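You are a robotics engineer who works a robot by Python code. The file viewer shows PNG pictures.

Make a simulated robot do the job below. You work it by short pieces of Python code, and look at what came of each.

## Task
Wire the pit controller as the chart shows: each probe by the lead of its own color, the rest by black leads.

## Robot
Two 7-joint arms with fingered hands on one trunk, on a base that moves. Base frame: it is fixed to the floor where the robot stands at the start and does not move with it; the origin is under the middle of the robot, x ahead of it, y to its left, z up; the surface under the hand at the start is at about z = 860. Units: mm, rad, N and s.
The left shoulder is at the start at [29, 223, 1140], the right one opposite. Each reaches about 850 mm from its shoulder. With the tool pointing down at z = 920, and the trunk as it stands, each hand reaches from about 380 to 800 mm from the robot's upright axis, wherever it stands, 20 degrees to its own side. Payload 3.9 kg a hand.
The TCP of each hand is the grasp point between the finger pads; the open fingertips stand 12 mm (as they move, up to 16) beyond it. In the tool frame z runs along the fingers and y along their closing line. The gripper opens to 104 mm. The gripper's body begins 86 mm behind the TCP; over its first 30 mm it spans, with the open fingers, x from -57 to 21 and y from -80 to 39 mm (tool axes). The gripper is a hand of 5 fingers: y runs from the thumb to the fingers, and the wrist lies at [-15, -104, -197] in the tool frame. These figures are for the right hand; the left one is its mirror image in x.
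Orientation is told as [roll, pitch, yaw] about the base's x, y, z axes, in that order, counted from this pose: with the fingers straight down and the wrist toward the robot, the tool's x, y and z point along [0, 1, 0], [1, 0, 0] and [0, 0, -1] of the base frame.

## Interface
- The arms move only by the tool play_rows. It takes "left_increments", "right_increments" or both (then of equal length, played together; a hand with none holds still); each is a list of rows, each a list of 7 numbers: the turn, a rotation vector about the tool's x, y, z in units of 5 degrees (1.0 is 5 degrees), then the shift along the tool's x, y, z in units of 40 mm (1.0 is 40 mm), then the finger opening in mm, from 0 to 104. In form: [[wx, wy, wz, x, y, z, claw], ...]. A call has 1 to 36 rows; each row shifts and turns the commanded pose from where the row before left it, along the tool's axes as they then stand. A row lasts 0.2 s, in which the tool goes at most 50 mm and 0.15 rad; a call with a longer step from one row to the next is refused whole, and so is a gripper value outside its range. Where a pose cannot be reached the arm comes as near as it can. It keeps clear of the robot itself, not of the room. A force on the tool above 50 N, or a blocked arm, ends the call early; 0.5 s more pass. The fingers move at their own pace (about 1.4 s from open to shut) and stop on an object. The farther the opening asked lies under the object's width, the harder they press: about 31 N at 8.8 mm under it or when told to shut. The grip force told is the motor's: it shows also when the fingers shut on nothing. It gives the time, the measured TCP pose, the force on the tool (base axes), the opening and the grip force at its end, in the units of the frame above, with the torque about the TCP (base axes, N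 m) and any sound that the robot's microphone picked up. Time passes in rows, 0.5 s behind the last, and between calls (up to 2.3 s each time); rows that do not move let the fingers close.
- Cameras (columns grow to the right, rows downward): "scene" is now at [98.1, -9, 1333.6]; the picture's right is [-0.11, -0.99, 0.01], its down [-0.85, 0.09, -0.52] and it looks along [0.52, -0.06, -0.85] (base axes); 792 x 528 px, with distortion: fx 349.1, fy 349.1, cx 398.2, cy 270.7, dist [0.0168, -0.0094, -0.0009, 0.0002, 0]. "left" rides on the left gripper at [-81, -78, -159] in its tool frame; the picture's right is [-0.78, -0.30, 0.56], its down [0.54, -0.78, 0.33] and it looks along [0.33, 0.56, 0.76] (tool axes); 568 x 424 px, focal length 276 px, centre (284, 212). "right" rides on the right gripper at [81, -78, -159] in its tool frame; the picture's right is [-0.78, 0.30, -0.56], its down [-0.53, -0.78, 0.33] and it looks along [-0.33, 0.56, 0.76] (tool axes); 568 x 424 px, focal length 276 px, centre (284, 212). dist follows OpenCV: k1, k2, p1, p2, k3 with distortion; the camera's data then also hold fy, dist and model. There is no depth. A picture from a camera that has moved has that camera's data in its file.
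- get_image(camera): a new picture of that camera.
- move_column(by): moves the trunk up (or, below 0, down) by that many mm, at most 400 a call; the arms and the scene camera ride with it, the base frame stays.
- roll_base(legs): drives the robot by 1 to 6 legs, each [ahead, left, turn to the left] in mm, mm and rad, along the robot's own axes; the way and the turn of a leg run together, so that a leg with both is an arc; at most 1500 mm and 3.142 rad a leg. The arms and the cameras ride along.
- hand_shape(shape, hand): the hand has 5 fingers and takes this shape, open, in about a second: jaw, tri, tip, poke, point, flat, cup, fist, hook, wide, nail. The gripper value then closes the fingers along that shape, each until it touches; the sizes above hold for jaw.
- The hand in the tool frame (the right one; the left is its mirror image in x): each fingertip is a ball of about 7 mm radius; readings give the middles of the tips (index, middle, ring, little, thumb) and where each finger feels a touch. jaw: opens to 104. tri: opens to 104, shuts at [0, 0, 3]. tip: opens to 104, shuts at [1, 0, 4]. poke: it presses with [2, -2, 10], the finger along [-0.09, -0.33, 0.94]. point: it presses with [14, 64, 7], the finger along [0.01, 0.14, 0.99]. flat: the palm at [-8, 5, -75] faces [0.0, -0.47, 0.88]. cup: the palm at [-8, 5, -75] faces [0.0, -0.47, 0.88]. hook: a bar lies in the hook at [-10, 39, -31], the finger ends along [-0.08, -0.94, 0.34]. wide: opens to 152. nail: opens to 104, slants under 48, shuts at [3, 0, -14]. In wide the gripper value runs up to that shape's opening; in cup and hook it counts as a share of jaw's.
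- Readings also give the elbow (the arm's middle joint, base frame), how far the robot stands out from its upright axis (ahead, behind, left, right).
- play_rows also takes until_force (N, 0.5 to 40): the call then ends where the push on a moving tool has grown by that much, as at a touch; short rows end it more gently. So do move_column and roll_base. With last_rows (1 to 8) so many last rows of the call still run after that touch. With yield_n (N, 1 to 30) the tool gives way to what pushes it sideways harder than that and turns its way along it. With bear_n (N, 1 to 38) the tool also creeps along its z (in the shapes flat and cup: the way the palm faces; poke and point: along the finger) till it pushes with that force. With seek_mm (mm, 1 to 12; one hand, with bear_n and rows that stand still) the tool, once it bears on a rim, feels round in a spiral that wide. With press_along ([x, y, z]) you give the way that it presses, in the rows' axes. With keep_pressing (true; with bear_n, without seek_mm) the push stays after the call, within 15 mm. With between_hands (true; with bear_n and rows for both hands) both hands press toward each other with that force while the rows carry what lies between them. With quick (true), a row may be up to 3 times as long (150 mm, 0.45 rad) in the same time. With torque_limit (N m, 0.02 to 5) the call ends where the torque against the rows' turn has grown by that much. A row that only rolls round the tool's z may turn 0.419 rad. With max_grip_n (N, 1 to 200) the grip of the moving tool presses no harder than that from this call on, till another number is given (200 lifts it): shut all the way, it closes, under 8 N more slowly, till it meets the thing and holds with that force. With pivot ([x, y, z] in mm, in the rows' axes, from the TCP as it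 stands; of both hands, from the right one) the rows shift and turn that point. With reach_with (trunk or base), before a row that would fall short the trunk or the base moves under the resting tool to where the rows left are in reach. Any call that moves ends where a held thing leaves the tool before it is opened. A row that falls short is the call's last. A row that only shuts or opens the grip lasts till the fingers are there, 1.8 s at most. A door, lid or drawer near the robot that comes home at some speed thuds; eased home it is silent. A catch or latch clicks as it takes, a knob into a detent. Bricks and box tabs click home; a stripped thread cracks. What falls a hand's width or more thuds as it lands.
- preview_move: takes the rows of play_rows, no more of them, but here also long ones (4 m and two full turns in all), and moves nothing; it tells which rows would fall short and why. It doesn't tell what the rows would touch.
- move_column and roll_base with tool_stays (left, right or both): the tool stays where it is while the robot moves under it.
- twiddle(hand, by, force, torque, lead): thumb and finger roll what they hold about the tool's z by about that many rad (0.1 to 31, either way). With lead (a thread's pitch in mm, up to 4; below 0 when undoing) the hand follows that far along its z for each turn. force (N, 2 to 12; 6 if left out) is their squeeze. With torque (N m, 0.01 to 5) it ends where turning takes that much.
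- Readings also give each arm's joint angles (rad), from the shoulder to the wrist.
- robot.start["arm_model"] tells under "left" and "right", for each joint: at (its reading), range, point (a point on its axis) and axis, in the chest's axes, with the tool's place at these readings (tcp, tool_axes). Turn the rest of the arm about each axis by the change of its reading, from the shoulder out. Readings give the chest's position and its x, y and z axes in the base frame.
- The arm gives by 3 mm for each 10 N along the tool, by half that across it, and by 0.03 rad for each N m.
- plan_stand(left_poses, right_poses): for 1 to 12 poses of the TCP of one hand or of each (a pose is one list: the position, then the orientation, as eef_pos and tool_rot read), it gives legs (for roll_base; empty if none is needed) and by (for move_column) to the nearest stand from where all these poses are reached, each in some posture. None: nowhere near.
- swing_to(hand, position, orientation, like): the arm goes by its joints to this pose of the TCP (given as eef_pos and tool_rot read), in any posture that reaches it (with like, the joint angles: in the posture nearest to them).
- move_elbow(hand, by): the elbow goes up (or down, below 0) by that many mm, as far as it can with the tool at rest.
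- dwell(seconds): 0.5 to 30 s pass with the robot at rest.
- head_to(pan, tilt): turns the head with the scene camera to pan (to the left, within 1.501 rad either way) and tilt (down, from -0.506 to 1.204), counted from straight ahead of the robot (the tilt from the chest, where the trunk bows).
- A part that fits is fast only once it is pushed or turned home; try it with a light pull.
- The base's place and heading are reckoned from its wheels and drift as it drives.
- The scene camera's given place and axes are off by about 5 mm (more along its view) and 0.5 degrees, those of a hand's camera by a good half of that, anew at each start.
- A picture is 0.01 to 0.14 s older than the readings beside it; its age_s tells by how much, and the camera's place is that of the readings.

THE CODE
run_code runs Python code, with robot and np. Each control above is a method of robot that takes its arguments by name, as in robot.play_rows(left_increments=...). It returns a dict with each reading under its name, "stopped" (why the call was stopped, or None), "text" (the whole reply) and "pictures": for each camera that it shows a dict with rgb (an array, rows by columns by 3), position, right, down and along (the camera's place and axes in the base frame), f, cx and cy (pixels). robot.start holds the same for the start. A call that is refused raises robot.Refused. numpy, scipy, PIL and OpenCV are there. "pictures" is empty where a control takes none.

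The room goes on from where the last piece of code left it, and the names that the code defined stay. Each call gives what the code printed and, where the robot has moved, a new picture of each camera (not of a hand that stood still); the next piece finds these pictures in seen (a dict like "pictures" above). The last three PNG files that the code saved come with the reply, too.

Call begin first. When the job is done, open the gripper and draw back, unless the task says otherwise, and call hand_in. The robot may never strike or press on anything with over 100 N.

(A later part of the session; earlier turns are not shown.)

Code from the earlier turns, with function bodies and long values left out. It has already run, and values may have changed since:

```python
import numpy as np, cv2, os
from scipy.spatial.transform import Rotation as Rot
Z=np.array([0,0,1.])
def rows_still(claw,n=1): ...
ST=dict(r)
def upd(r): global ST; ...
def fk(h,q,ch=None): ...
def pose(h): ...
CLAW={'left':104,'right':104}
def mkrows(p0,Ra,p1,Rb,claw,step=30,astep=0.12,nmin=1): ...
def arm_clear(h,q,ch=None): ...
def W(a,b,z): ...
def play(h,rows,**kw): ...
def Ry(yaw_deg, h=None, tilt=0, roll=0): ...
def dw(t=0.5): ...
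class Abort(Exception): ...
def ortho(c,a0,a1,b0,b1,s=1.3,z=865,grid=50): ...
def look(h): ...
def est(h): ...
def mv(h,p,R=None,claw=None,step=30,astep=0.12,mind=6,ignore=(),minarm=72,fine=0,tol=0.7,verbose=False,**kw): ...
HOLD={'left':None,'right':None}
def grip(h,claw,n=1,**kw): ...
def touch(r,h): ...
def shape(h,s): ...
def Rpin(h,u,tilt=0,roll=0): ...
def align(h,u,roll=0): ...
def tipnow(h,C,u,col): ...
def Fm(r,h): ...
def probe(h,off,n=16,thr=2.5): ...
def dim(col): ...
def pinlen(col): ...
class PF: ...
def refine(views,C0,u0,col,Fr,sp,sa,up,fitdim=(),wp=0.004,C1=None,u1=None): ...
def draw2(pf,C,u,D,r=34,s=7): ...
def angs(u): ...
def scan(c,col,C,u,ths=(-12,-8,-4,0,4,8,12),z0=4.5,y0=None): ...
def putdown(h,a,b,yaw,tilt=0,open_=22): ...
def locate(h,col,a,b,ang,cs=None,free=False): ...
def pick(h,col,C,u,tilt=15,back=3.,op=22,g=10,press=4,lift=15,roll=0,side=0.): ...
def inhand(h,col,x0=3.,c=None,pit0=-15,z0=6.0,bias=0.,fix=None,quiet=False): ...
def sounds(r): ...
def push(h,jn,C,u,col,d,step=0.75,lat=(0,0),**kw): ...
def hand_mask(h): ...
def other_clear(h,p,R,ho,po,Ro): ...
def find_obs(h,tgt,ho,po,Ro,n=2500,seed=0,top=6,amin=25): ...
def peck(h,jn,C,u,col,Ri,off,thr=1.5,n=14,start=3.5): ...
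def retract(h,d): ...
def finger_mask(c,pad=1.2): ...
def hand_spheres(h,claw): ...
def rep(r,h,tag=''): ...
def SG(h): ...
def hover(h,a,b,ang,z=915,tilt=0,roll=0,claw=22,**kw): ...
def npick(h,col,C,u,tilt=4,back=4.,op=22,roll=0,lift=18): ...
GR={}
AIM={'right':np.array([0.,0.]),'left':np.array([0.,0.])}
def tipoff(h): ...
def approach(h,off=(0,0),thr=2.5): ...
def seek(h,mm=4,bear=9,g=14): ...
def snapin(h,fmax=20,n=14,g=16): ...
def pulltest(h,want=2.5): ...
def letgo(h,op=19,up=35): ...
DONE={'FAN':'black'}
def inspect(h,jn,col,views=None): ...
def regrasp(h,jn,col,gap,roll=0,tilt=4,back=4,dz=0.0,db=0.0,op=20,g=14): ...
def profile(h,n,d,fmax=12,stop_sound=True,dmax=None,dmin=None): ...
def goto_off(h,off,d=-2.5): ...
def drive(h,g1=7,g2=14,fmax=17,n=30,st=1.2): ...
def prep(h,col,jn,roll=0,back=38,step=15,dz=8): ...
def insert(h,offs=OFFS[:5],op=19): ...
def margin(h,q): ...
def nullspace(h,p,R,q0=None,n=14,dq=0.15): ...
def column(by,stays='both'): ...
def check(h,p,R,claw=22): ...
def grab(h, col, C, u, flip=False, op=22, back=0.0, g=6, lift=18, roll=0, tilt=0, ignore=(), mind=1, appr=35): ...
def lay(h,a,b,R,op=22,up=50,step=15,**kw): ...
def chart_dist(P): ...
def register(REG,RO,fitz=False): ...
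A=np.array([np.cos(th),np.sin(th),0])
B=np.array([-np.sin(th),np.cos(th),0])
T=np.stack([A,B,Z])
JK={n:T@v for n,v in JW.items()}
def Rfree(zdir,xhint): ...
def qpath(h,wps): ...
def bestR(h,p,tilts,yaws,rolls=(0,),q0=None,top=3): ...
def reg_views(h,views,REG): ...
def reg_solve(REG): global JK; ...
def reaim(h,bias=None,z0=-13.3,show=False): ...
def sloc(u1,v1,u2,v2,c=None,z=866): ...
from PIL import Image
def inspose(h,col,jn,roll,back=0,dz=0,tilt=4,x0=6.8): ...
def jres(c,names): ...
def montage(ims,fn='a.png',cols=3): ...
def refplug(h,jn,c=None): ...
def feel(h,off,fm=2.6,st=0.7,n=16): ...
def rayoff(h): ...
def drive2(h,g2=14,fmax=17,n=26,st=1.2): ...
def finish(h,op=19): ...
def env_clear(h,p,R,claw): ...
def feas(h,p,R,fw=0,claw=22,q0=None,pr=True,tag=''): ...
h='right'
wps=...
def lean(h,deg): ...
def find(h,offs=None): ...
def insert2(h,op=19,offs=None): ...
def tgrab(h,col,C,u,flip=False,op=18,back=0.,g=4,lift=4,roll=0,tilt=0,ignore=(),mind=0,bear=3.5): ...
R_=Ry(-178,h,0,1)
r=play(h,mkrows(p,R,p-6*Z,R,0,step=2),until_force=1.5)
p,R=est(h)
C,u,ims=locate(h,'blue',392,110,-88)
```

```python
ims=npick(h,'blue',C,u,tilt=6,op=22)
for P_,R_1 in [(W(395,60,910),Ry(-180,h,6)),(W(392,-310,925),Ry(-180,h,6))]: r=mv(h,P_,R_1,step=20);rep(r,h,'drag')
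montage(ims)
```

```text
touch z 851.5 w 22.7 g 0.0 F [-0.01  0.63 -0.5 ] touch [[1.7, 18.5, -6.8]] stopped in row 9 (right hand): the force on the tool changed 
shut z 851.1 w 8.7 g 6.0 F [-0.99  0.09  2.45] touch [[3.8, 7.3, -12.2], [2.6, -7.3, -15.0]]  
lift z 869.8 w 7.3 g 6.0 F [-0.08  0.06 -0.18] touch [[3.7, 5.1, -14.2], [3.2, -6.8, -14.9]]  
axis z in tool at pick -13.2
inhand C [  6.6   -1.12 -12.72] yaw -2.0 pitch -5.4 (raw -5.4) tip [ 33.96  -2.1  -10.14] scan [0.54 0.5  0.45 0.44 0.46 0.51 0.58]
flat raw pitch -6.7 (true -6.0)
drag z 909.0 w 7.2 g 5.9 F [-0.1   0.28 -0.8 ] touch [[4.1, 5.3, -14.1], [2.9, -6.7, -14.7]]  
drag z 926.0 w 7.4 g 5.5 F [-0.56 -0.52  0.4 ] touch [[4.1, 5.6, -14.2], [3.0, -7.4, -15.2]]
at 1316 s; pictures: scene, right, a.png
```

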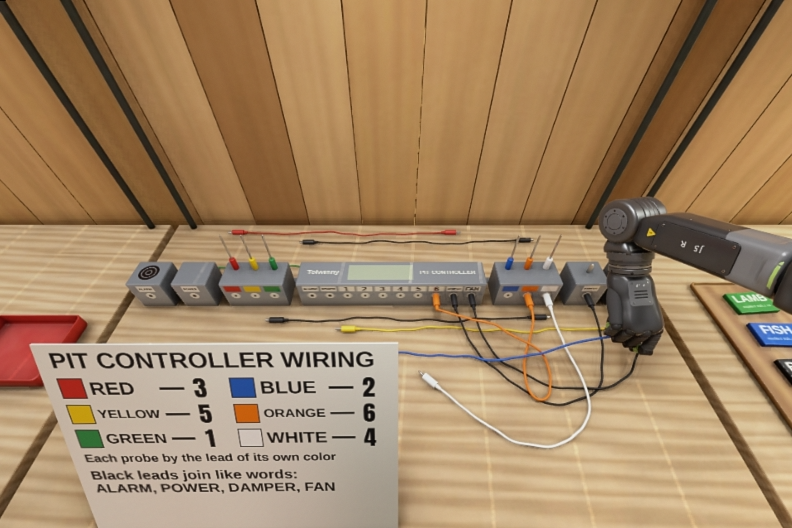

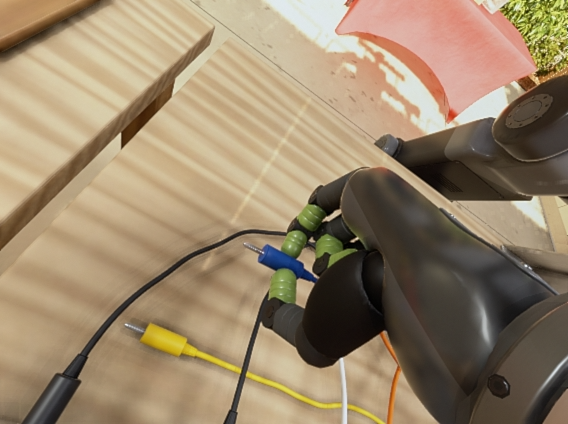

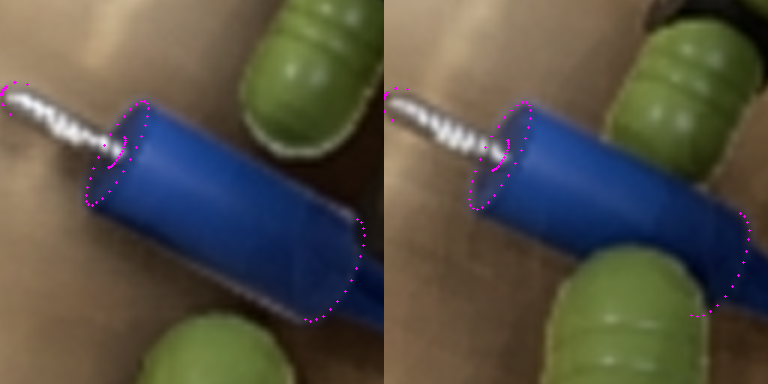

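```python
for P_,R_1 in [(W(350,-290,940),Ry(-110,h,6)),(W(395,-150,940),Ry(-90,h,6,-10))]: mv(h,P_,R_1,step=20)
im=prep(h,'blue','blue',roll=-19);print(ST['right_joint angles'],tipoff(h));montage([im])
g=GR[h];tip=g['C']+g['u']*(14+pinlen(g['col']))
for d in (-2.5,15): check(h,W(*JK['blue'])+W(d,*AIM[h])-g['Ri']@tip,g['Ri'],12)
```

```text
inhand C [  7.24  -1.66 -13.19] yaw -4.7 pitch -1.3 tip [ 34.64  -3.9  -12.58] tries 2
[1.468, 0.298, -2.187, 1.511, -1.981, 1.85, -0.192] [-36.15   3.77   9.25]
{'table': 26, 'ctrl': 23, 'boxR': 24, 'plugs': 6} q [ 1.43  0.23 -2.16  1.26 -1.93  1.83 -0.36] err 0.0 margin 0.18 arm 204
{'table': 26, 'ctrl': 6, 'boxR': 7, 'plugs': 6} q [ 1.43  0.2  -2.16  1.16 -1.93  1.81 -0.42] err 0.0 margin 0.20 arm 211
at 1326 s; pictures: scene, right, a.png
```

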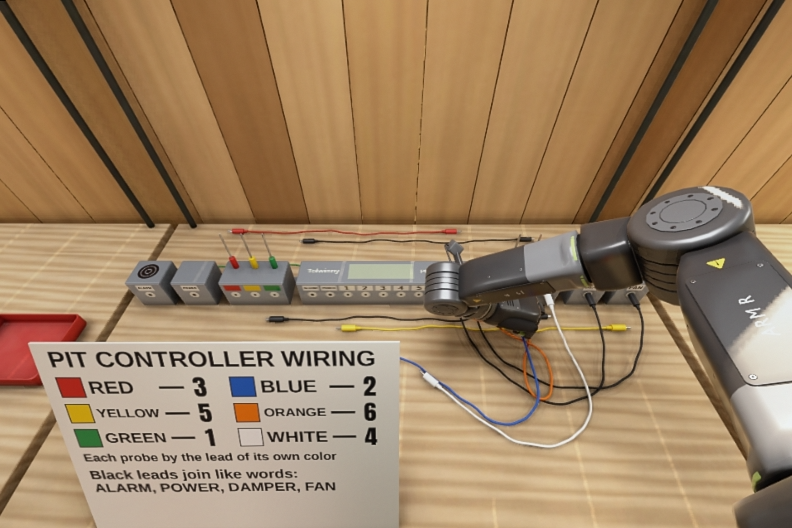

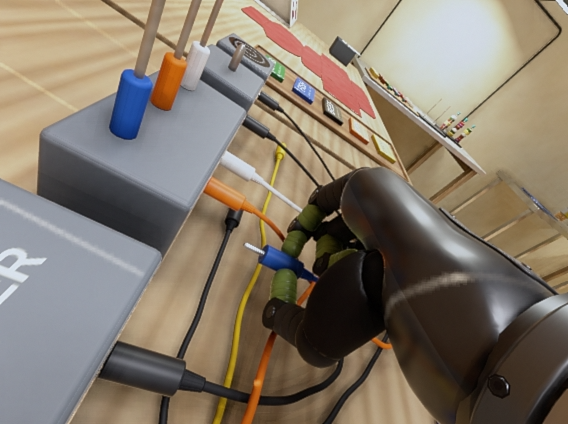

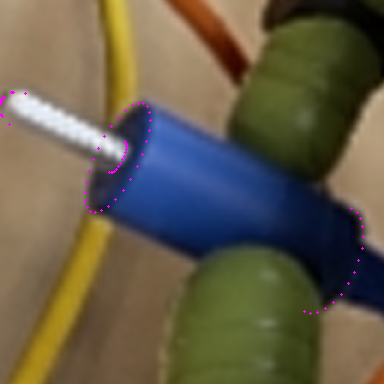

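```python
lean(h,1.5);insert2(h,offs=[(0.8,0),(-1.0,0),(2.6,0),(0.8,1.6),(0.8,-1.6)])
```

```text
feel [0.6 2.2] at [1.8 1.8] -2.3:-0.1 -0.4:-0.4 0.2:0.4 1.0:0.1 1.0:-0.2 1.1:-0.1 1.8:0.7 2.3:1.2 3.6:2.4
snap 3.4:4.3(-3.4,0.5) 6.5:1.3(1.0,-0.6) 6.4:2.8(1.3,-0.1) 6.8:3.9 7.6:5.2(-1.0,0.1) 7.5:7.6(-1.8,0.4) 7.9:8.5 8.1:9.9 8.8:11.5 9.4:12.8 13.5:9.3(-1.6,-0.4) | tip [13.49  0.53  2.16] F [-9.32 -1.58 -0.39] w 6.4 5.8 ['heard: snap'] 
pull 13.2:-6.4 12.8:-3.3 12.3:-0.5 11.6:1.9 10.7:6.4 | tip [10.72  1.67  2.05] F [ 6.37  0.21 -1.11] 
SEATED blue (array([11.61,  0.78,  2.24]), array([ 1.86, -0.22, -2.34]))
at 1359 s; pictures: scene, right
```

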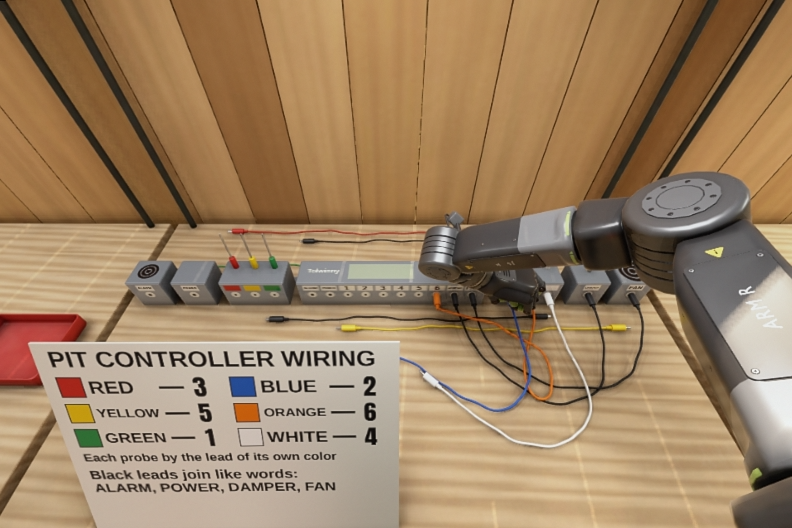

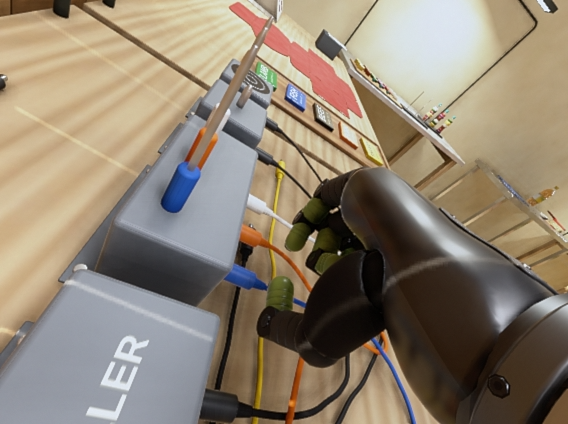

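```python
p,R=est(h);mv(h,p+35*Z-30*A,R)
vs=[]
for P_,R_1 in [(W(440,-150,965),Ry(-80,h,15,10)),(W(440,-110,960),Ry(-100,h,10,-5))]:
    mv(h,P_,R_1);dw(0.5);vs.append(look(h))
def flush(vs,jn):
    col=DONE[jn];C0=W(*JK[jn])-14.5*A
    Cs,us,D,q,pf=refine(vs,C0,A,col,T.T,[9,2,2],[6,6],Z);t=T@us
    print(jn,'front face at',T@(Cs+13.8*us)-JK[jn],'yaw %.1f pitch %.1f q %.2f'%(np.degrees(np.arcsin(t[1])),np.degrees(np.arcsin(t[2])),q))
    return [draw2(p_,Cs,us,D,30,6) for p_ in pf]
ims=[]
for jn in ('blue','orange','white'): ims+=flush(vs,jn)
montage(ims,'a.png',4)
mv(h,W(385,70,985),Ry(-170,h,0));dw(0.5);c=look(h)
Image.fromarray(ortho(c,200,520,-150,400,2,864,50)).save('b.png')
```

```text
blue front face at [-0.24  0.46 -0.22] yaw -0.6 pitch 1.7 q 0.76
orange front face at [-0.36  0.01 -1.2 ] yaw -1.2 pitch -1.9 q 0.86
white front face at [0.31 0.07 0.  ] yaw 0.1 pitch 1.7 q 0.54
at 1368 s; pictures: scene, right, a.png, b.png
```

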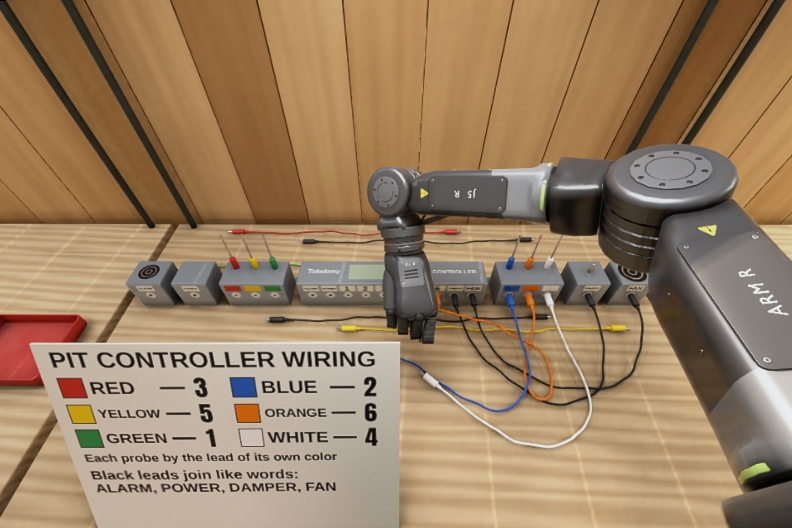

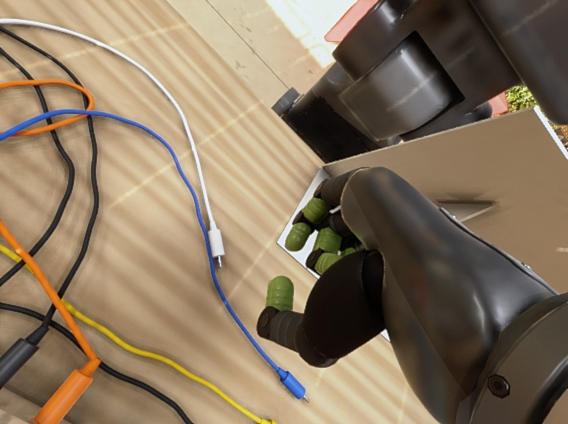

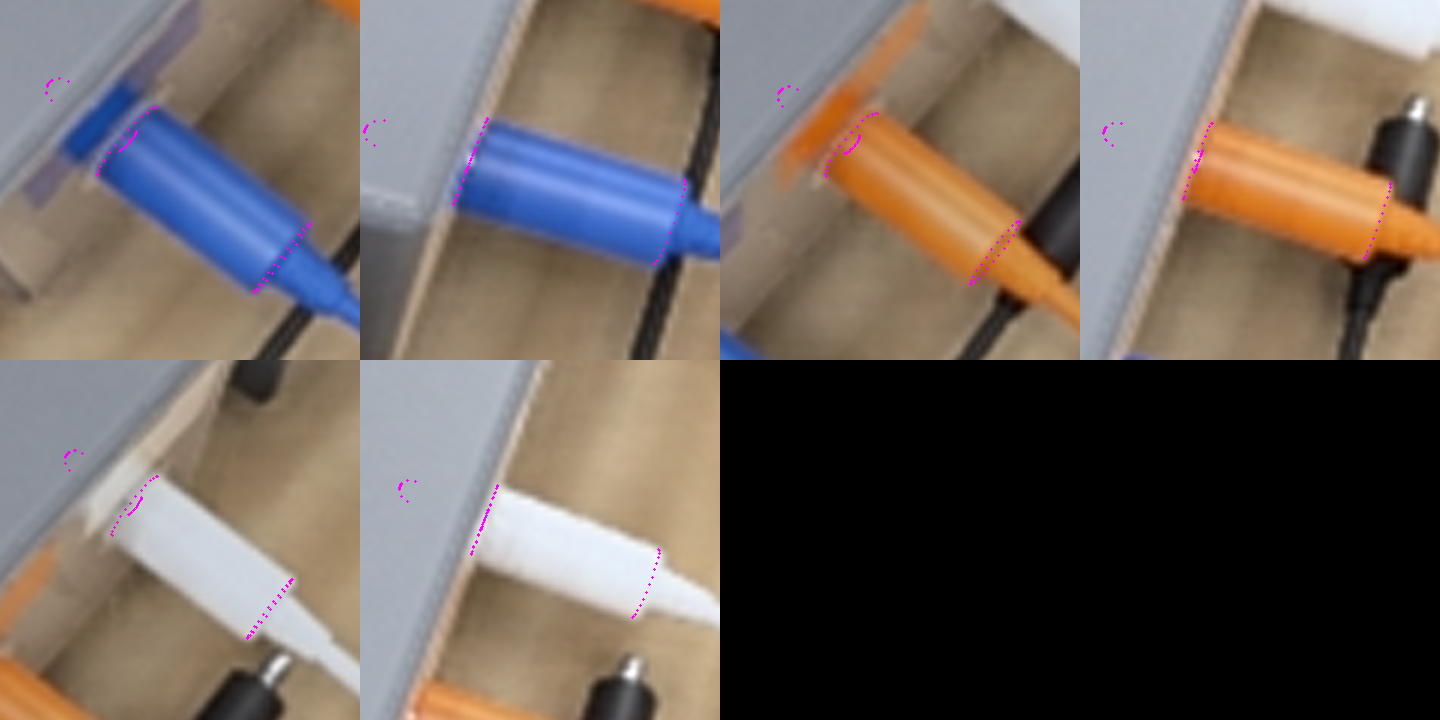

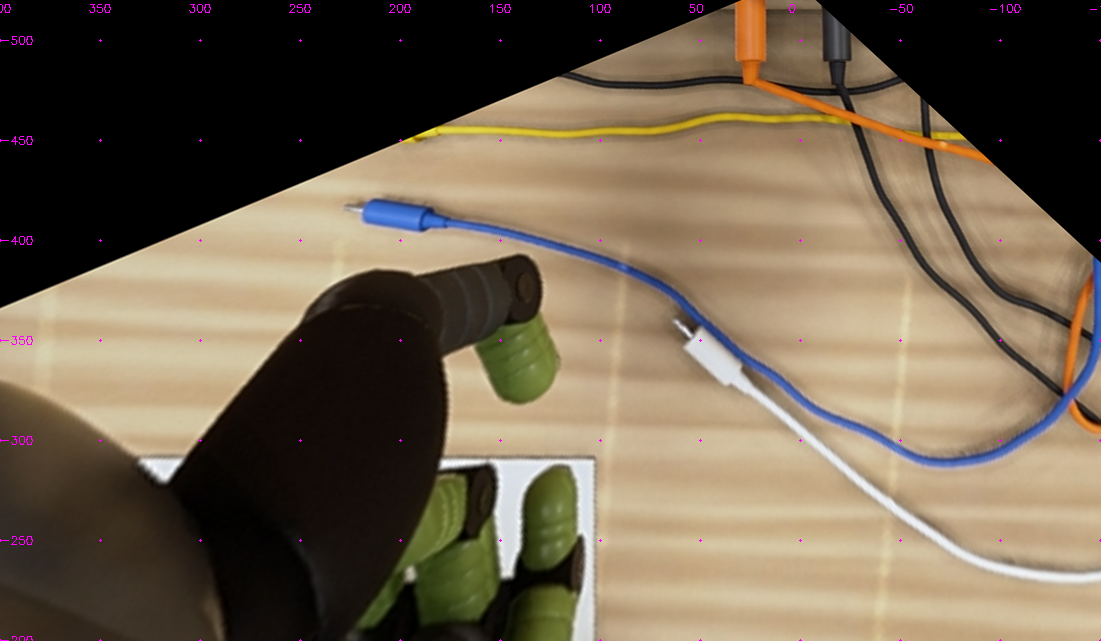

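```python
mv(h,W(340,-150,1060),Ry(-140,h,0));mv(h,W(250,-380,1080),Ry(-110,h,0))
print(ST['chest position'],[ (k,ST[k]) for k in ST if 'stand' in k or 'base' in k])
r=upd(robot.roll_base(legs=[[85,0,0]]));print(r['stopped'],r['chest position'],[ (k,r[k]) for k in r if 'base' in k])
h='left';print(T@est(h)[0],ST['left_joint angles'],arm_clear(h,ST['left_joint angles']))
wps=[(W(470,620,1000),Ry(20,h)),(W(470,530,1000),Ry(20,h)),(W(470,450,1010),Ry(20,h)),(W(470,340,1010),Ry(20,h)),(W(470,240,1000),Ry(30,h)),(W(465,150,980),Ry(45,h,10)),(W(465,70,980),Ry(45,h,10))]
qpath(h,wps)
```

```text
Traceback (most recent call last):
  File "code133", line 1, in <module>
    mv(h,W(340,-150,1060),Ry(-140,h,0));mv(h,W(250,-380,1080),Ry(-110,h,0))
                                        ~~^^^^^^^^^^^^^^^^^^^^^^^^^^^^^^^^^
  File "code32", line 48, in mv
    if 'every row is in reach' not in pv['text']: raise Abort(pv['text'][:400])
                                                  ^^^^^^^^^^^^^^^^^^^^^^^^^^^^^
Abort: right hand would fall short: row 8, 9 (row 8: joint 3, 6 at its end (1 is at the shoulder); short by 6.0 mm and 0.017 rad; another posture of the arm reaches the last pose; with reach_with the robot looks for a place from which the rows are in reach)
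right fingertips at the last pose, as now bent (base frame): [[102.0, -457.0, 1092.0], [107.0, -434.0, 1125.0], [96.0, -421.0, 1133.0], [88.0, -413.0
at 1370 s; pictures: scene, right
```

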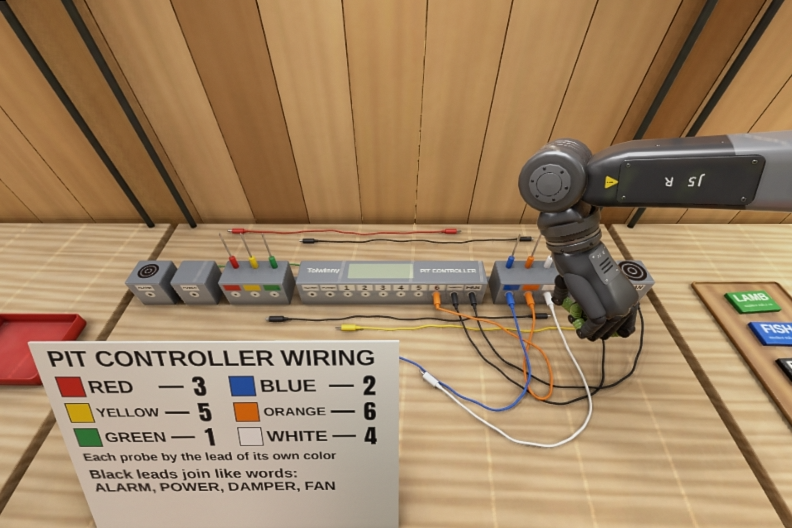

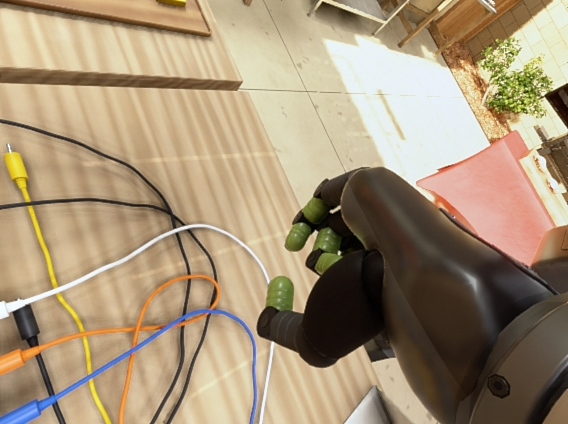

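```python
h='right';mv(h,W(290,-400,1030),Ry(-115,h,0,20))
print(ST['chest position'],[ (k,ST[k]) for k in ST if 'stand' in k or 'base' in k])
r=upd(robot.roll_base(legs=[[85,0,0]]));print(r['stopped'],r['chest position'],[ (k,r[k]) for k in r if 'base' in k])
h='left';print(T@est(h)[0],ST['left_joint angles'],arm_clear(h,ST['left_joint angles']))
wps=[(W(470,620,1000),Ry(20,h)),(W(470,530,1000),Ry(20,h)),(W(470,450,1010),Ry(20,h)),(W(470,340,1010),Ry(20,h)),(W(470,240,1000),Ry(30,h)),(W(465,150,980),Ry(45,h,10)),(W(465,70,980),Ry(45,h,10))]
qpath(h,wps)
```

```text
[8.8, 114.8, 1275.3] [('stands out', [391.0, 302.0, 616.0, 613.0])]
None [87.0, 86.6, 1275.5] []
[ 430.78  598.9  1199.9 ] [1.765, 1.632, -1.323, 2.117, -1.974, 1.74, -1.993] 230.26547827471978
[ 470.  620. 1000.] [ 1.47  1.68 -1.74  1.95 -2.16  0.84 -2.26] e 0.0 margin 0.39 arm 120 wrist [ 367.  598. 1197.] elbow [  81.  662. 1274.] {}
[ 470.  530. 1000.] [ 1.47  1.58 -1.75  2.16 -2.35  1.03 -1.93] e 0.0 margin 0.35 arm 96 wrist [ 367.  508. 1197.] elbow [ 116.  661. 1270.] {}
[ 470.  450. 1010.] [ 1.48  1.4  -1.74  2.29 -2.41  1.25 -1.7 ] e 0.0 margin 0.22 arm 96 wrist [ 367.  428. 1207.] elbow [ 172.  653. 1266.] {'prL': 38}
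[ 470.  340. 1010.] [ 1.46  1.04 -1.72  2.35 -2.43  1.53 -1.4 ] e 0.0 margin 0.16 arm 106 wrist [ 367.  318. 1207.] elbow [ 278.  605. 1253.] {'prL': 36}
[ 470.  240. 1000.] [ 1.4   0.61 -1.68  2.21 -2.36  1.84 -1.04] e 0.0 margin 0.16 arm 116 wrist [ 372.  201. 1197.] elbow [ 371.  502. 1226.] {'prL': 37}
[465. 150. 980.] [ 1.26  0.31 -1.64  2.06 -2.42  2.01 -0.64] e 0.0 margin 0.00 arm 89 wrist [ 356.  111. 1172.] elbow [ 398.  411. 1180.] {'chart': 29}
[465.  70. 980.] [ 1.29  0.06 -1.66  1.84 -2.36  2.01 -0.59] e 0.0 margin 0.00 arm 92 wrist [ 356.   31. 1172.] elbow [ 409.  329. 1185.] {'chart': 29}
at 1375 s; pictures: scene, right, left
```

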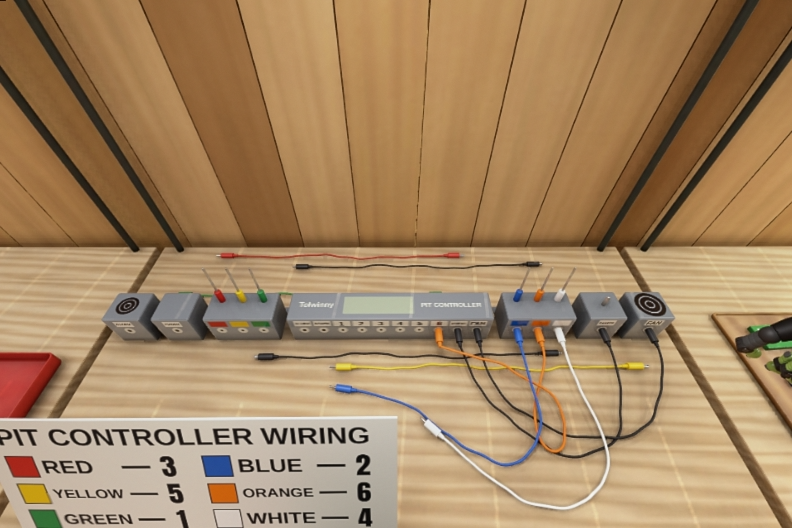

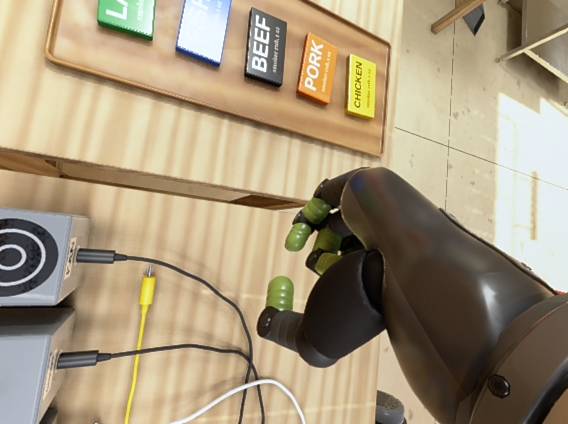

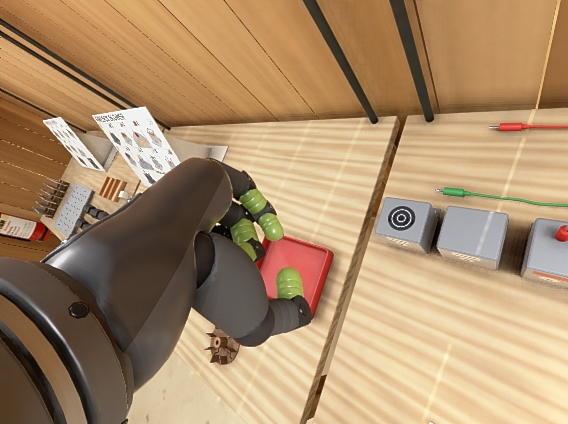

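```python
def hi(h,j3=-2.2):
    q=np.array(ST[h+'_joint angles'])
    if q[2]<j3+0.1: return
    p,R=pose(h);ns=nullspace(h,p,R,q,n=8);cur=T@fk(h,q)[2][3]
    c=[o for o in ns if j3-0.08<o[0][2]<q[2] and o[1]>0.1 and o[2]>min(75,arm_clear(h,q))]
    if not c: return
    dz=c[0][3][2]-cur[2]
    if dz>6: upd(robot.move_elbow(hand=h,by=float(dz)))
REG=[]
for P_,R_1 in wps:
    try:
        mv(h,P_,R_1);hi(h);dw(0.5);REG.append(look(h));print(T@P_,ST['left_joint angles'],round(arm_clear(h,ST['left_joint angles'])),jres(REG[-1],[n for n in JK if n not in DONE]))
    except Abort as e: print(str(e)[:200])
```

```text
[ 470.  620. 1000.] [1.388, 1.689, -1.667, 1.957, -2.162, 0.831, -2.246] 119 [('POWER', [-0.2, 1.7]), ('ALARM', [-1.1, 1.7])]
[ 470.  530. 1000.] [1.356, 1.585, -1.641, 2.161, -2.346, 1.019, -1.939] 96 [('yellow', [0.8, 1.4]), ('red', [0.5, 1.6]), ('POWER', [-0.3, 1.9]), ('ALARM', [-1.2, 2.0])]
[ 470.  450. 1010.] [1.874, 1.381, -2.183, 2.292, -2.412, 1.18, -1.635] 110 [('green', [0.3, 4.8]), ('yellow', [-0.5, 4.8]), ('red', [-1.3, 4.8]), ('POWER', [-2.9, 4.7])]
[ 470.  340. 1010.] [1.834, 0.965, -2.168, 2.36, -2.388, 1.377, -1.21] 118 [('c1', [0.3, 2.5]), ('cPOWER', [0.0, 2.5]), ('cALARM', [-0.3, 2.5]), ('green', [-1.0, 2.7]), ('yellow', [-0.7, 2.4])]
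[ 470.  240. 1000.] [1.864, 0.473, -2.171, 2.225, -2.136, 1.492, -0.763] 120 [('c4', [1.1, 4.8]), ('c3', [0.4, 4.5]), ('c2', [-0.4, 4.6]), ('c1', [-1.1, 4.5]), ('cPOWER', [-1.6, 4.3])]
[465. 150. 980.] [1.874, 0.091, -2.218, 2.086, -1.984, 1.45, -0.218] 89 [('c5', [0.5, 5.2]), ('c4', [-0.1, 5.2]), ('c3', [-0.7, 4.9]), ('c2', [-1.0, 4.9])]
[465.  70. 980.] [1.857, -0.133, -2.154, 1.857, -1.85, 1.452, -0.257] 117 [('c5', [-0.6, 5.7])]
at 1394 s; pictures: scene, left
```

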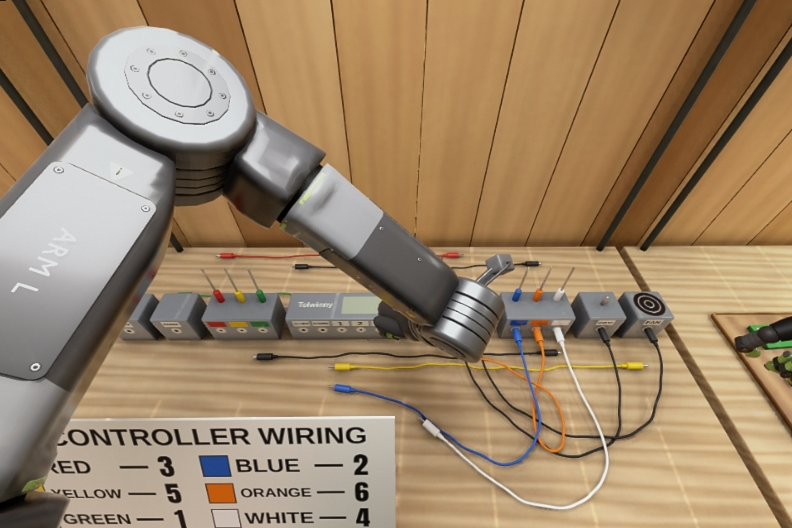

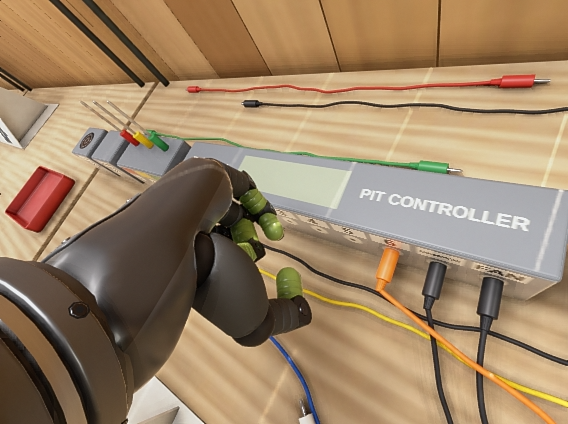

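```python
JKold=dict(JK);reg_solve(REG)
for P_,R_1 in [(W(445,100,945),Ry(70,h,20,20)),(W(445,170,945),Ry(70,h,20,20)),(W(445,250,945),Ry(70,h,20,20)),(W(445,390,950),Ry(75,h,15,23))]:
    try:
        mv(h,P_,R_1);hi(h);dw(0.5);REG.append(look(h));print(T@P_,ST['left_joint angles'],round(arm_clear(h,ST['left_joint angles'])),jres(REG[-1],[n for n in JK if n not in DONE]))
    except Abort as e: print(str(e)[:200])
reg_solve(REG)
for c in REG: print(jres(c,[n for n in JK if n not in DONE]))
```

```text
23 [2, 4, 4, 4, 5, 4, 0]
shift [ 1.17  0.35 -0.06] res 0.06
stop None | T [444.72  98.25 943.6 ] rpy [-0.373, 0.325, 0.75] F [-0.51  0.24 -1.  ] w 22.2 g 0.0 q [1.576, 0.171, -2.037, 2.037, -2.128, 1.477, 0.138]
   err [-1.71 -1.81 -1.2 ] [ 0.02 -0.25 -0.37] clear 71
[445. 100. 945.] [1.696, 0.106, -2.147, 2.037, -2.056, 1.347, 0.211] 73 [('c5', [0.4, 2.3]), ('c4', [0.0, 2.4]), ('c3', [-0.2, 1.9])]
[445. 170. 945.] [1.703, 0.34, -2.206, 2.187, -2.183, 1.337, 0.161] 74 [('c5', [-0.4, -1.6]), ('c4', [-0.1, -1.6]), ('c3', [0.0, -2.0]), ('c2', [0.4, -2.2]), ('c1', [0.8, -2.5])]
[445. 250. 945.] [1.696, 0.665, -2.225, 2.307, -2.309, 1.346, -0.014] 74 [('c2', [-0.5, -1.9]), ('c1', [-0.2, -1.9]), ('cPOWER', [0.3, -2.1]), ('cALARM', [0.5, -2.2])]
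[445. 390. 950.] [1.712, 1.227, -2.155, 2.285, -2.217, 1.234, -0.569] 86 []
35 [2, 4, 4, 4, 5, 4, 0, 3, 5, 4, 0]
shift [-0.01  0.05 -0.3 ] res 0.06
[('POWER', [-0.5, -0.9]), ('ALARM', [-0.5, -0.9])]
[('yellow', [0.1, -1.4]), ('red', [0.2, -1.2]), ('POWER', [0.3, -0.9]), ('ALARM', [0.3, -0.6])]
[('green', [0.1, 1.8]), ('yellow', [-0.3, 1.8]), ('red', [-0.7, 1.9]), ('POWER', [-1.4, 1.8])]
[('c1', [-0.4, -0.6]), ('cPOWER', [-0.3, -0.5]), ('cALARM', [-0.2, -0.5]), ('green', [-0.0, -0.2]), ('yellow', [0.6, -0.5])]
[('c4', [0.2, 0.7]), ('c3', [0.0, 0.5]), ('c2', [-0.1, 0.7]), ('c1', [-0.3, 0.6]), ('cPOWER', [-0.3, 0.5])]
[('c5', [0.2, 1.2]), ('c4', [0.2, 1.3]), ('c3', [0.1, 1.1]), ('c2', [0.3, 1.1])]
[('c5', [0.4, 1.6])]
[('c5', [0.3, 2.3]), ('c4', [-0.0, 2.4]), ('c3', [-0.3, 1.9])]
[('c5', [-0.4, -1.6]), ('c4', [-0.2, -1.6]), ('c3', [-0.0, -1.9]), ('c2', [0.4, -2.1]), ('c1', [0.8, -2.3])]
[('c2', [-0.5, -1.8]), ('c1', [-0.2, -1.8]), ('cPOWER', [0.2, -1.9]), ('cALARM', [0.4, -1.9])]
[]
at 1403 s; pictures: scene, left
```

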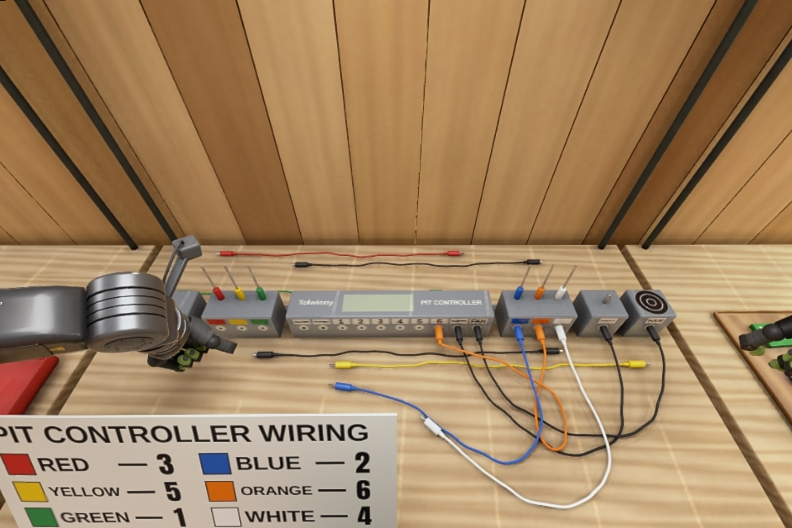

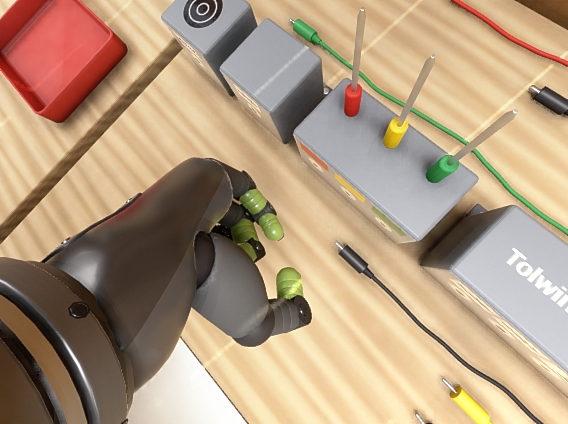

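```python
C,u,ims=locate(h,'black',480,362,90,cs=[REG[-1]]);LB=(C,u)
shape(h,'tip');grip(h,0,2,max_grip_n=5);print(ST['left_fingertips'])
for yw,tl,rl in [(90,8,0),(105,8,0),(105,8,10),(120,8,10),(105,12,15)]:
    for a_ in (499,415):
        feas(h,W(a_,345,875),Ry(yw,h,tl,rl),0,0,tag=str((yw,tl,rl,a_)))
grip(h,0,1)
for a_,b_,yw in [(420,350,140),(410,350,150),(400,350,165),(390,350,180)]: feas(h,W(a_,b_,855),Ry(yw,h,4),0,22,tag='pick'+str((a_,b_,yw)))
```

```text
plug [478.82 354.44 866.  ] ang 90.7 pitch 0.0 q 0.46
 refined [478.91 354.6  866.  ] ang 90.7 pitch 0.0 q 0.52
[[-2.5, 3.6, 4.5], [8.8, -4.1, -51.1], [24.6, -6.5, -60.4], [36.4, -7.8, -66.0], [0.0, -7.5, 2.3]]
(90, 8, 0, 499) margin 0.27 arm 143 [ 1.6   0.47 -2.3   1.8  -1.95  1.5  -0.04] {'ctrl': 12, 'boxL': 0}
(90, 8, 0, 415) margin 0.27 arm 83 [ 1.55  0.53 -2.3   2.08 -2.03  1.61  0.19] {}
(105, 8, 0, 499) margin 0.27 arm 144 [ 1.6   0.41 -2.3   1.69 -1.75  1.51  0.08] {'ctrl': 3, 'boxL': 3}
(105, 8, 0, 415) margin 0.27 arm 109 [ 1.58  0.49 -2.3   1.98 -1.83  1.57  0.33] {}
(105, 8, 10, 499) margin 0.27 arm 149 [ 1.64  0.54 -2.3   1.79 -1.81  1.36  0.07] {'ctrl': 9, 'boxL': 2}
(105, 8, 10, 415) margin 0.27 arm 97 [ 1.6   0.63 -2.3   2.08 -1.94  1.44  0.3 ] {}
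(120, 8, 10, 499) margin 0.27 arm 150 [ 1.64  0.5  -2.3   1.7  -1.65  1.36  0.21] {'ctrl': 4, 'boxL': 3}
(120, 8, 10, 415) margin 0.27 arm 114 [ 1.62  0.59 -2.3   2.01 -1.78  1.41  0.46] {}
(105, 12, 15, 499) margin 0.27 arm 148 [ 1.64  0.61 -2.3   1.87 -1.94  1.3   0.14] {'ctrl': 13, 'boxL': 2}
(105, 12, 15, 415) margin 0.07 arm 80 [ 1.73  0.57 -2.5   2.15 -2.02  1.24  0.45] {}
pick(420, 350, 140) margin 0.27 arm 135 [ 1.56  0.49 -2.3   1.69 -1.41  1.44  0.46] {'prL': -10}
pick(410, 350, 150) margin 0.27 arm 135 [ 1.56  0.51 -2.3   1.68 -1.32  1.41  0.56] {'prL': 2}
pick(400, 350, 165) margin 0.27 arm 135 [ 1.56  0.56 -2.3   1.66 -1.2   1.35  0.69] {}
pick(390, 350, 180) margin 0.27 arm 134 [ 1.56  0.63 -2.3   1.66 -1.11  1.28  0.82] {'prL': 12}
at 1410 s; pictures: scene, left
```

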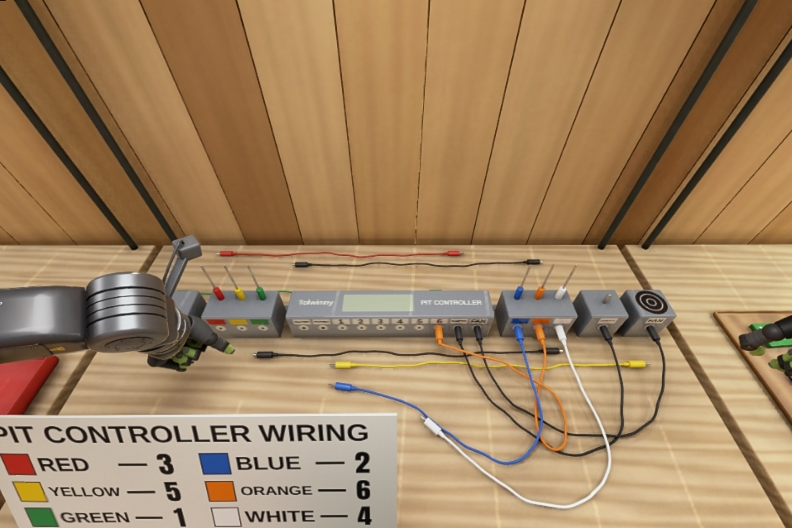

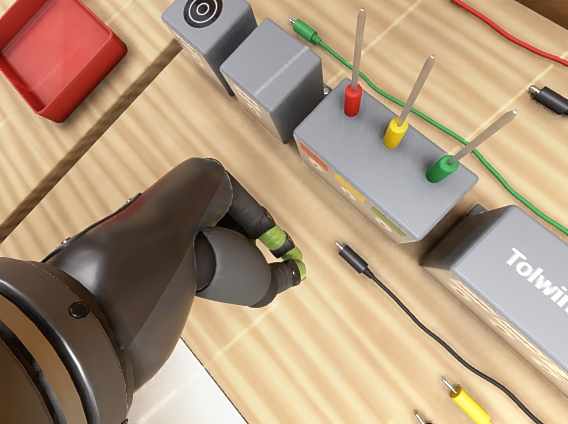

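```python
R_=Ry(100,h,8,0)
mv(h,W(480,350,960),R_);hi(h)
mv(h,W(494,346,925),R_,mind=2);mv(h,W(494,346,886),R_,mind=1,fine=2,step=10)
p,R=est(h);r=play(h,mkrows(p,R,p-17*Z,R,0,step=2),until_force=2.0);rep(r,h,'touch');p,R=est(h);z0=(T@p)[2];print(T@p)
mv(h,W(492,346,z0+1.6),R_,ignore=('table',),mind=0)
mv(h,W(445,348,z0+1.6),Ry(105,h,6,0),step=8,ignore=('table',));rep(dw(0.5),h,'mid');c1=look(h)
mv(h,W(405,352,z0+1.6),Ry(112,h,4,0),step=8,ignore=('table',));rep(dw(0.5),h,'end');print(arm_clear(h,ST['left_joint angles']))
p,R=est(h);mv(h,p+8*A+10*Z,R);mv(h,W(405,345,935),Ry(140,h,0));hi(h);dw(0.5)
Image.fromarray(c1['rgb']).save('a.png')
```

```text
touch z 871.8 w 0.0 g 4.4 F [ 0.1  -0.28  0.4 ] touch [] stopped in row 9 (left hand): the force on the tool changed  
[494.62 345.2  872.46]
mid z 872.4 w 0.0 g 4.8 F [ 0.31  0.23 -0.19] touch []  
end z 873.3 w 0.0 g 4.8 F [ 0.1  -0.16 -0.47] touch []  
117.23394440721205
at 1427 s; pictures: scene, left, a.png
```

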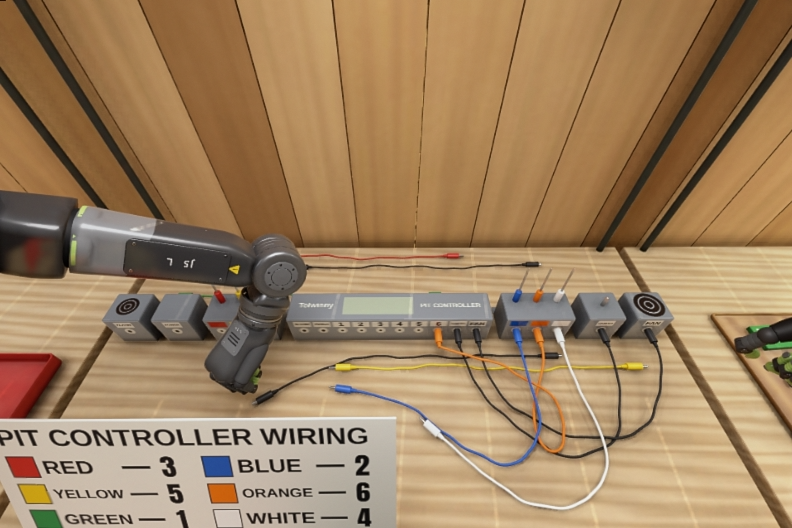

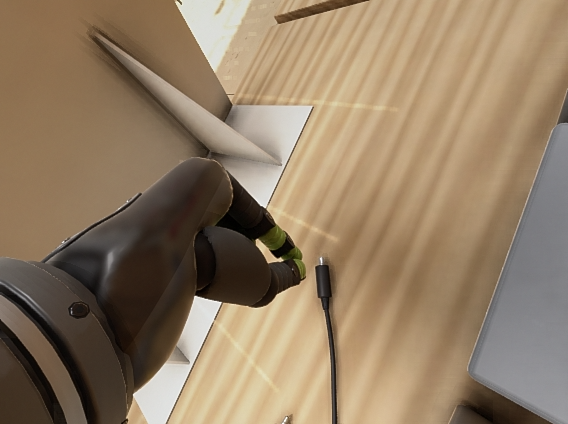

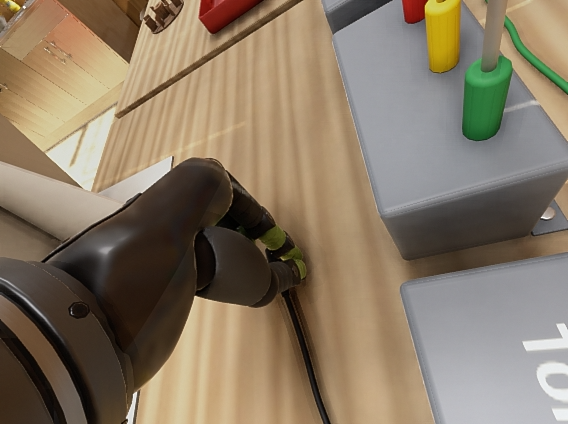

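```python
a_,b_,an=sloc(264,398,255,405)
C,u,ims=locate(h,'black',a_,b_,an);t=T@C;an=np.degrees(np.arctan2((T@u)[1],(T@u)[0]))
p,R=est(h);mv(h,W(395,335,950),Ry(170,h,0));shape(h,'nail');grip(h,22,2)
feas(h,W(t[0],t[1],855),Rpin(h,u,4),tag='pick');feas(h,W(t[0],t[1],925),Rpin(h,u,0),tag='hover')
for a_,b_,yw in [(385,450,180),(400,560,180),(450,640,180),(450,640,160),(440,700,180)]: feas(h,W(a_,b_,875),Ry(yw,h,4),0,12,tag=str((a_,b_,yw)))
montage(ims)
```

```text
[399.17 343.05 866.  ] 133.51001956593782
plug [400.18 337.35 866.  ] ang 122.3 pitch 0.0 q 0.40
 refined [399.76 337.35 866.  ] ang 122.4 pitch 0.0 q 0.38
pick margin 0.27 arm 138 [ 1.54  0.72 -2.3   1.6  -0.89  1.09  1.07] {'prL': -4}
hover margin 0.27 arm 157 [ 1.72  0.84 -2.3   1.76 -0.87  1.14  1.1 ] {}
(385, 450, 180) margin 0.27 arm 126 [ 1.59  0.89 -2.3   1.67 -1.22  1.39  0.65] {}
(400, 560, 180) margin 0.27 arm 119 [ 1.58  1.02 -2.3   1.44 -1.27  1.49  0.34] {}
(450, 640, 180) margin 0.27 arm 129 [ 1.49  0.91 -2.3   0.97 -1.19  1.55 -0.01] {'boxL': 10}
(450, 640, 160) margin 0.27 arm 130 [ 1.54  0.95 -2.3   1.17 -1.43  1.5  -0.13] {'boxL': 14}
(440, 700, 180) margin 0.27 arm 117 [ 1.43  0.91 -2.3   0.76 -1.18  1.57 -0.21] {}
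at 1432 s; pictures: scene, left, a.png
```

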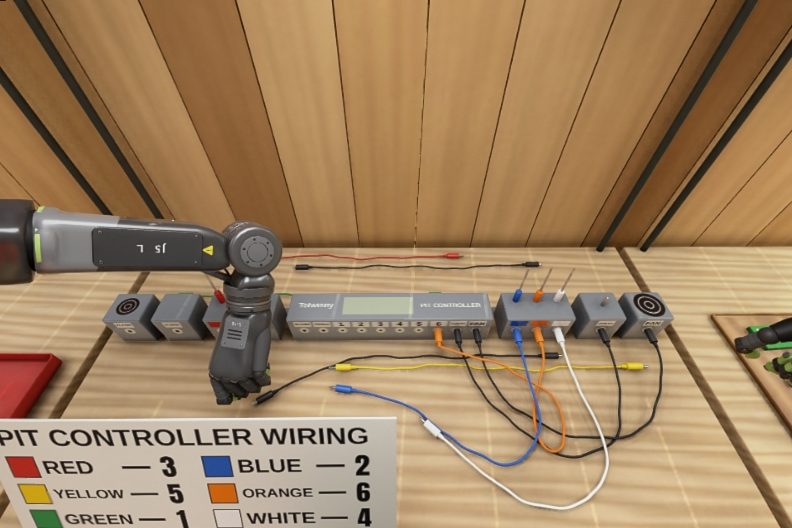

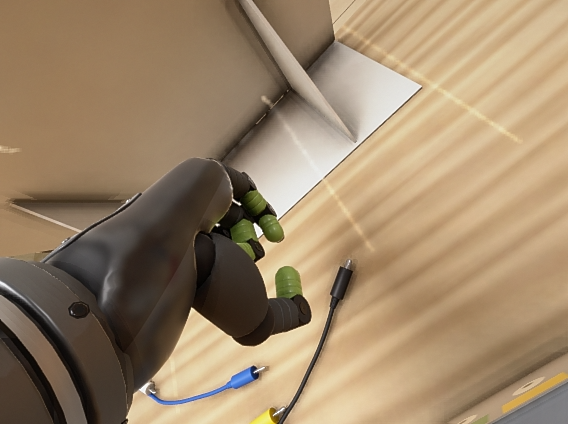

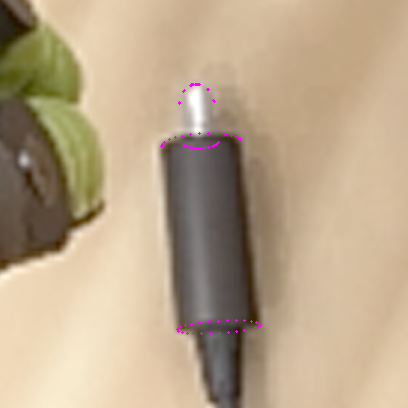

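```python
dw(0.5);C,u,ims=locate(h,'black',399.8,337.3,122)
def dirv(an): return np.cos(np.radians(an))*A+np.sin(np.radians(an))*B
u2=dirv(119)
for rl in (3,5): check(h,C-4*u2-Rpin(h,u2,0,rl)@np.array([-2.8,-0.7,-14.3]),Rpin(h,u2,0,rl))
ims+=npick(h,'black',C,u2,tilt=0,roll=4,op=22);montage(ims);print(ST['left_fingertips'],ST['left_joint angles'],arm_clear(h,ST['left_joint angles']))
```

```text
plug [400.5 337.  866. ] ang 122.8 pitch 0.0 q 0.39
 refined [400.12 336.94 866.  ] ang 122.4 pitch 0.0 q 0.46
{'table': -2, 'prL': 7} q [ 1.41  0.8  -2.08  1.65 -1.1   1.13  1.12] err 0.0 margin 0.48 arm 113
{'table': -2, 'prL': 13} q [ 1.42  0.81 -2.09  1.68 -1.15  1.11  1.15] err 0.0 margin 0.47 arm 113
touch z 854.9 w 22.8 g 0.1 F [ 0.46 -0.69 -0.2 ] touch [[-4.9, 23.2, -6.9]] stopped in row 7 (left hand): the force on the tool changed  
shut z 854.6 w 8.0 g 6.1 F [-0.46 -0.11  2.05] touch [[-4.7, 6.7, -10.9], [-2.5, -7.2, -14.6]]  
lift z 870.9 w 7.6 g 6.3 F [ 0.05 -0.13 -0.2 ] touch [[-3.0, 5.2, -12.9], [-3.2, -6.7, -13.6]]  
axis z in tool at pick -10.8
inhand C [ -7.61  -1.43 -12.75] yaw 2.4 pitch -1.9 (raw -1.9) tip [-30.68  -0.48 -11.97] scan [0.41 0.41 0.4  0.4  0.42 0.45 0.49]
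flat raw pitch -1.9 (true 0.0)
[[-4.1, 10.3, -13.9], [8.6, -3.1, -57.0], [25.8, -4.6, -64.3], [37.2, -6.3, -70.0], [-2.9, -13.3, -16.0]] [1.463, 0.833, -2.084, 1.723, -1.121, 1.145, 1.168] 121.62614888602774
at 1443 s; pictures: scene, left, a.png
```

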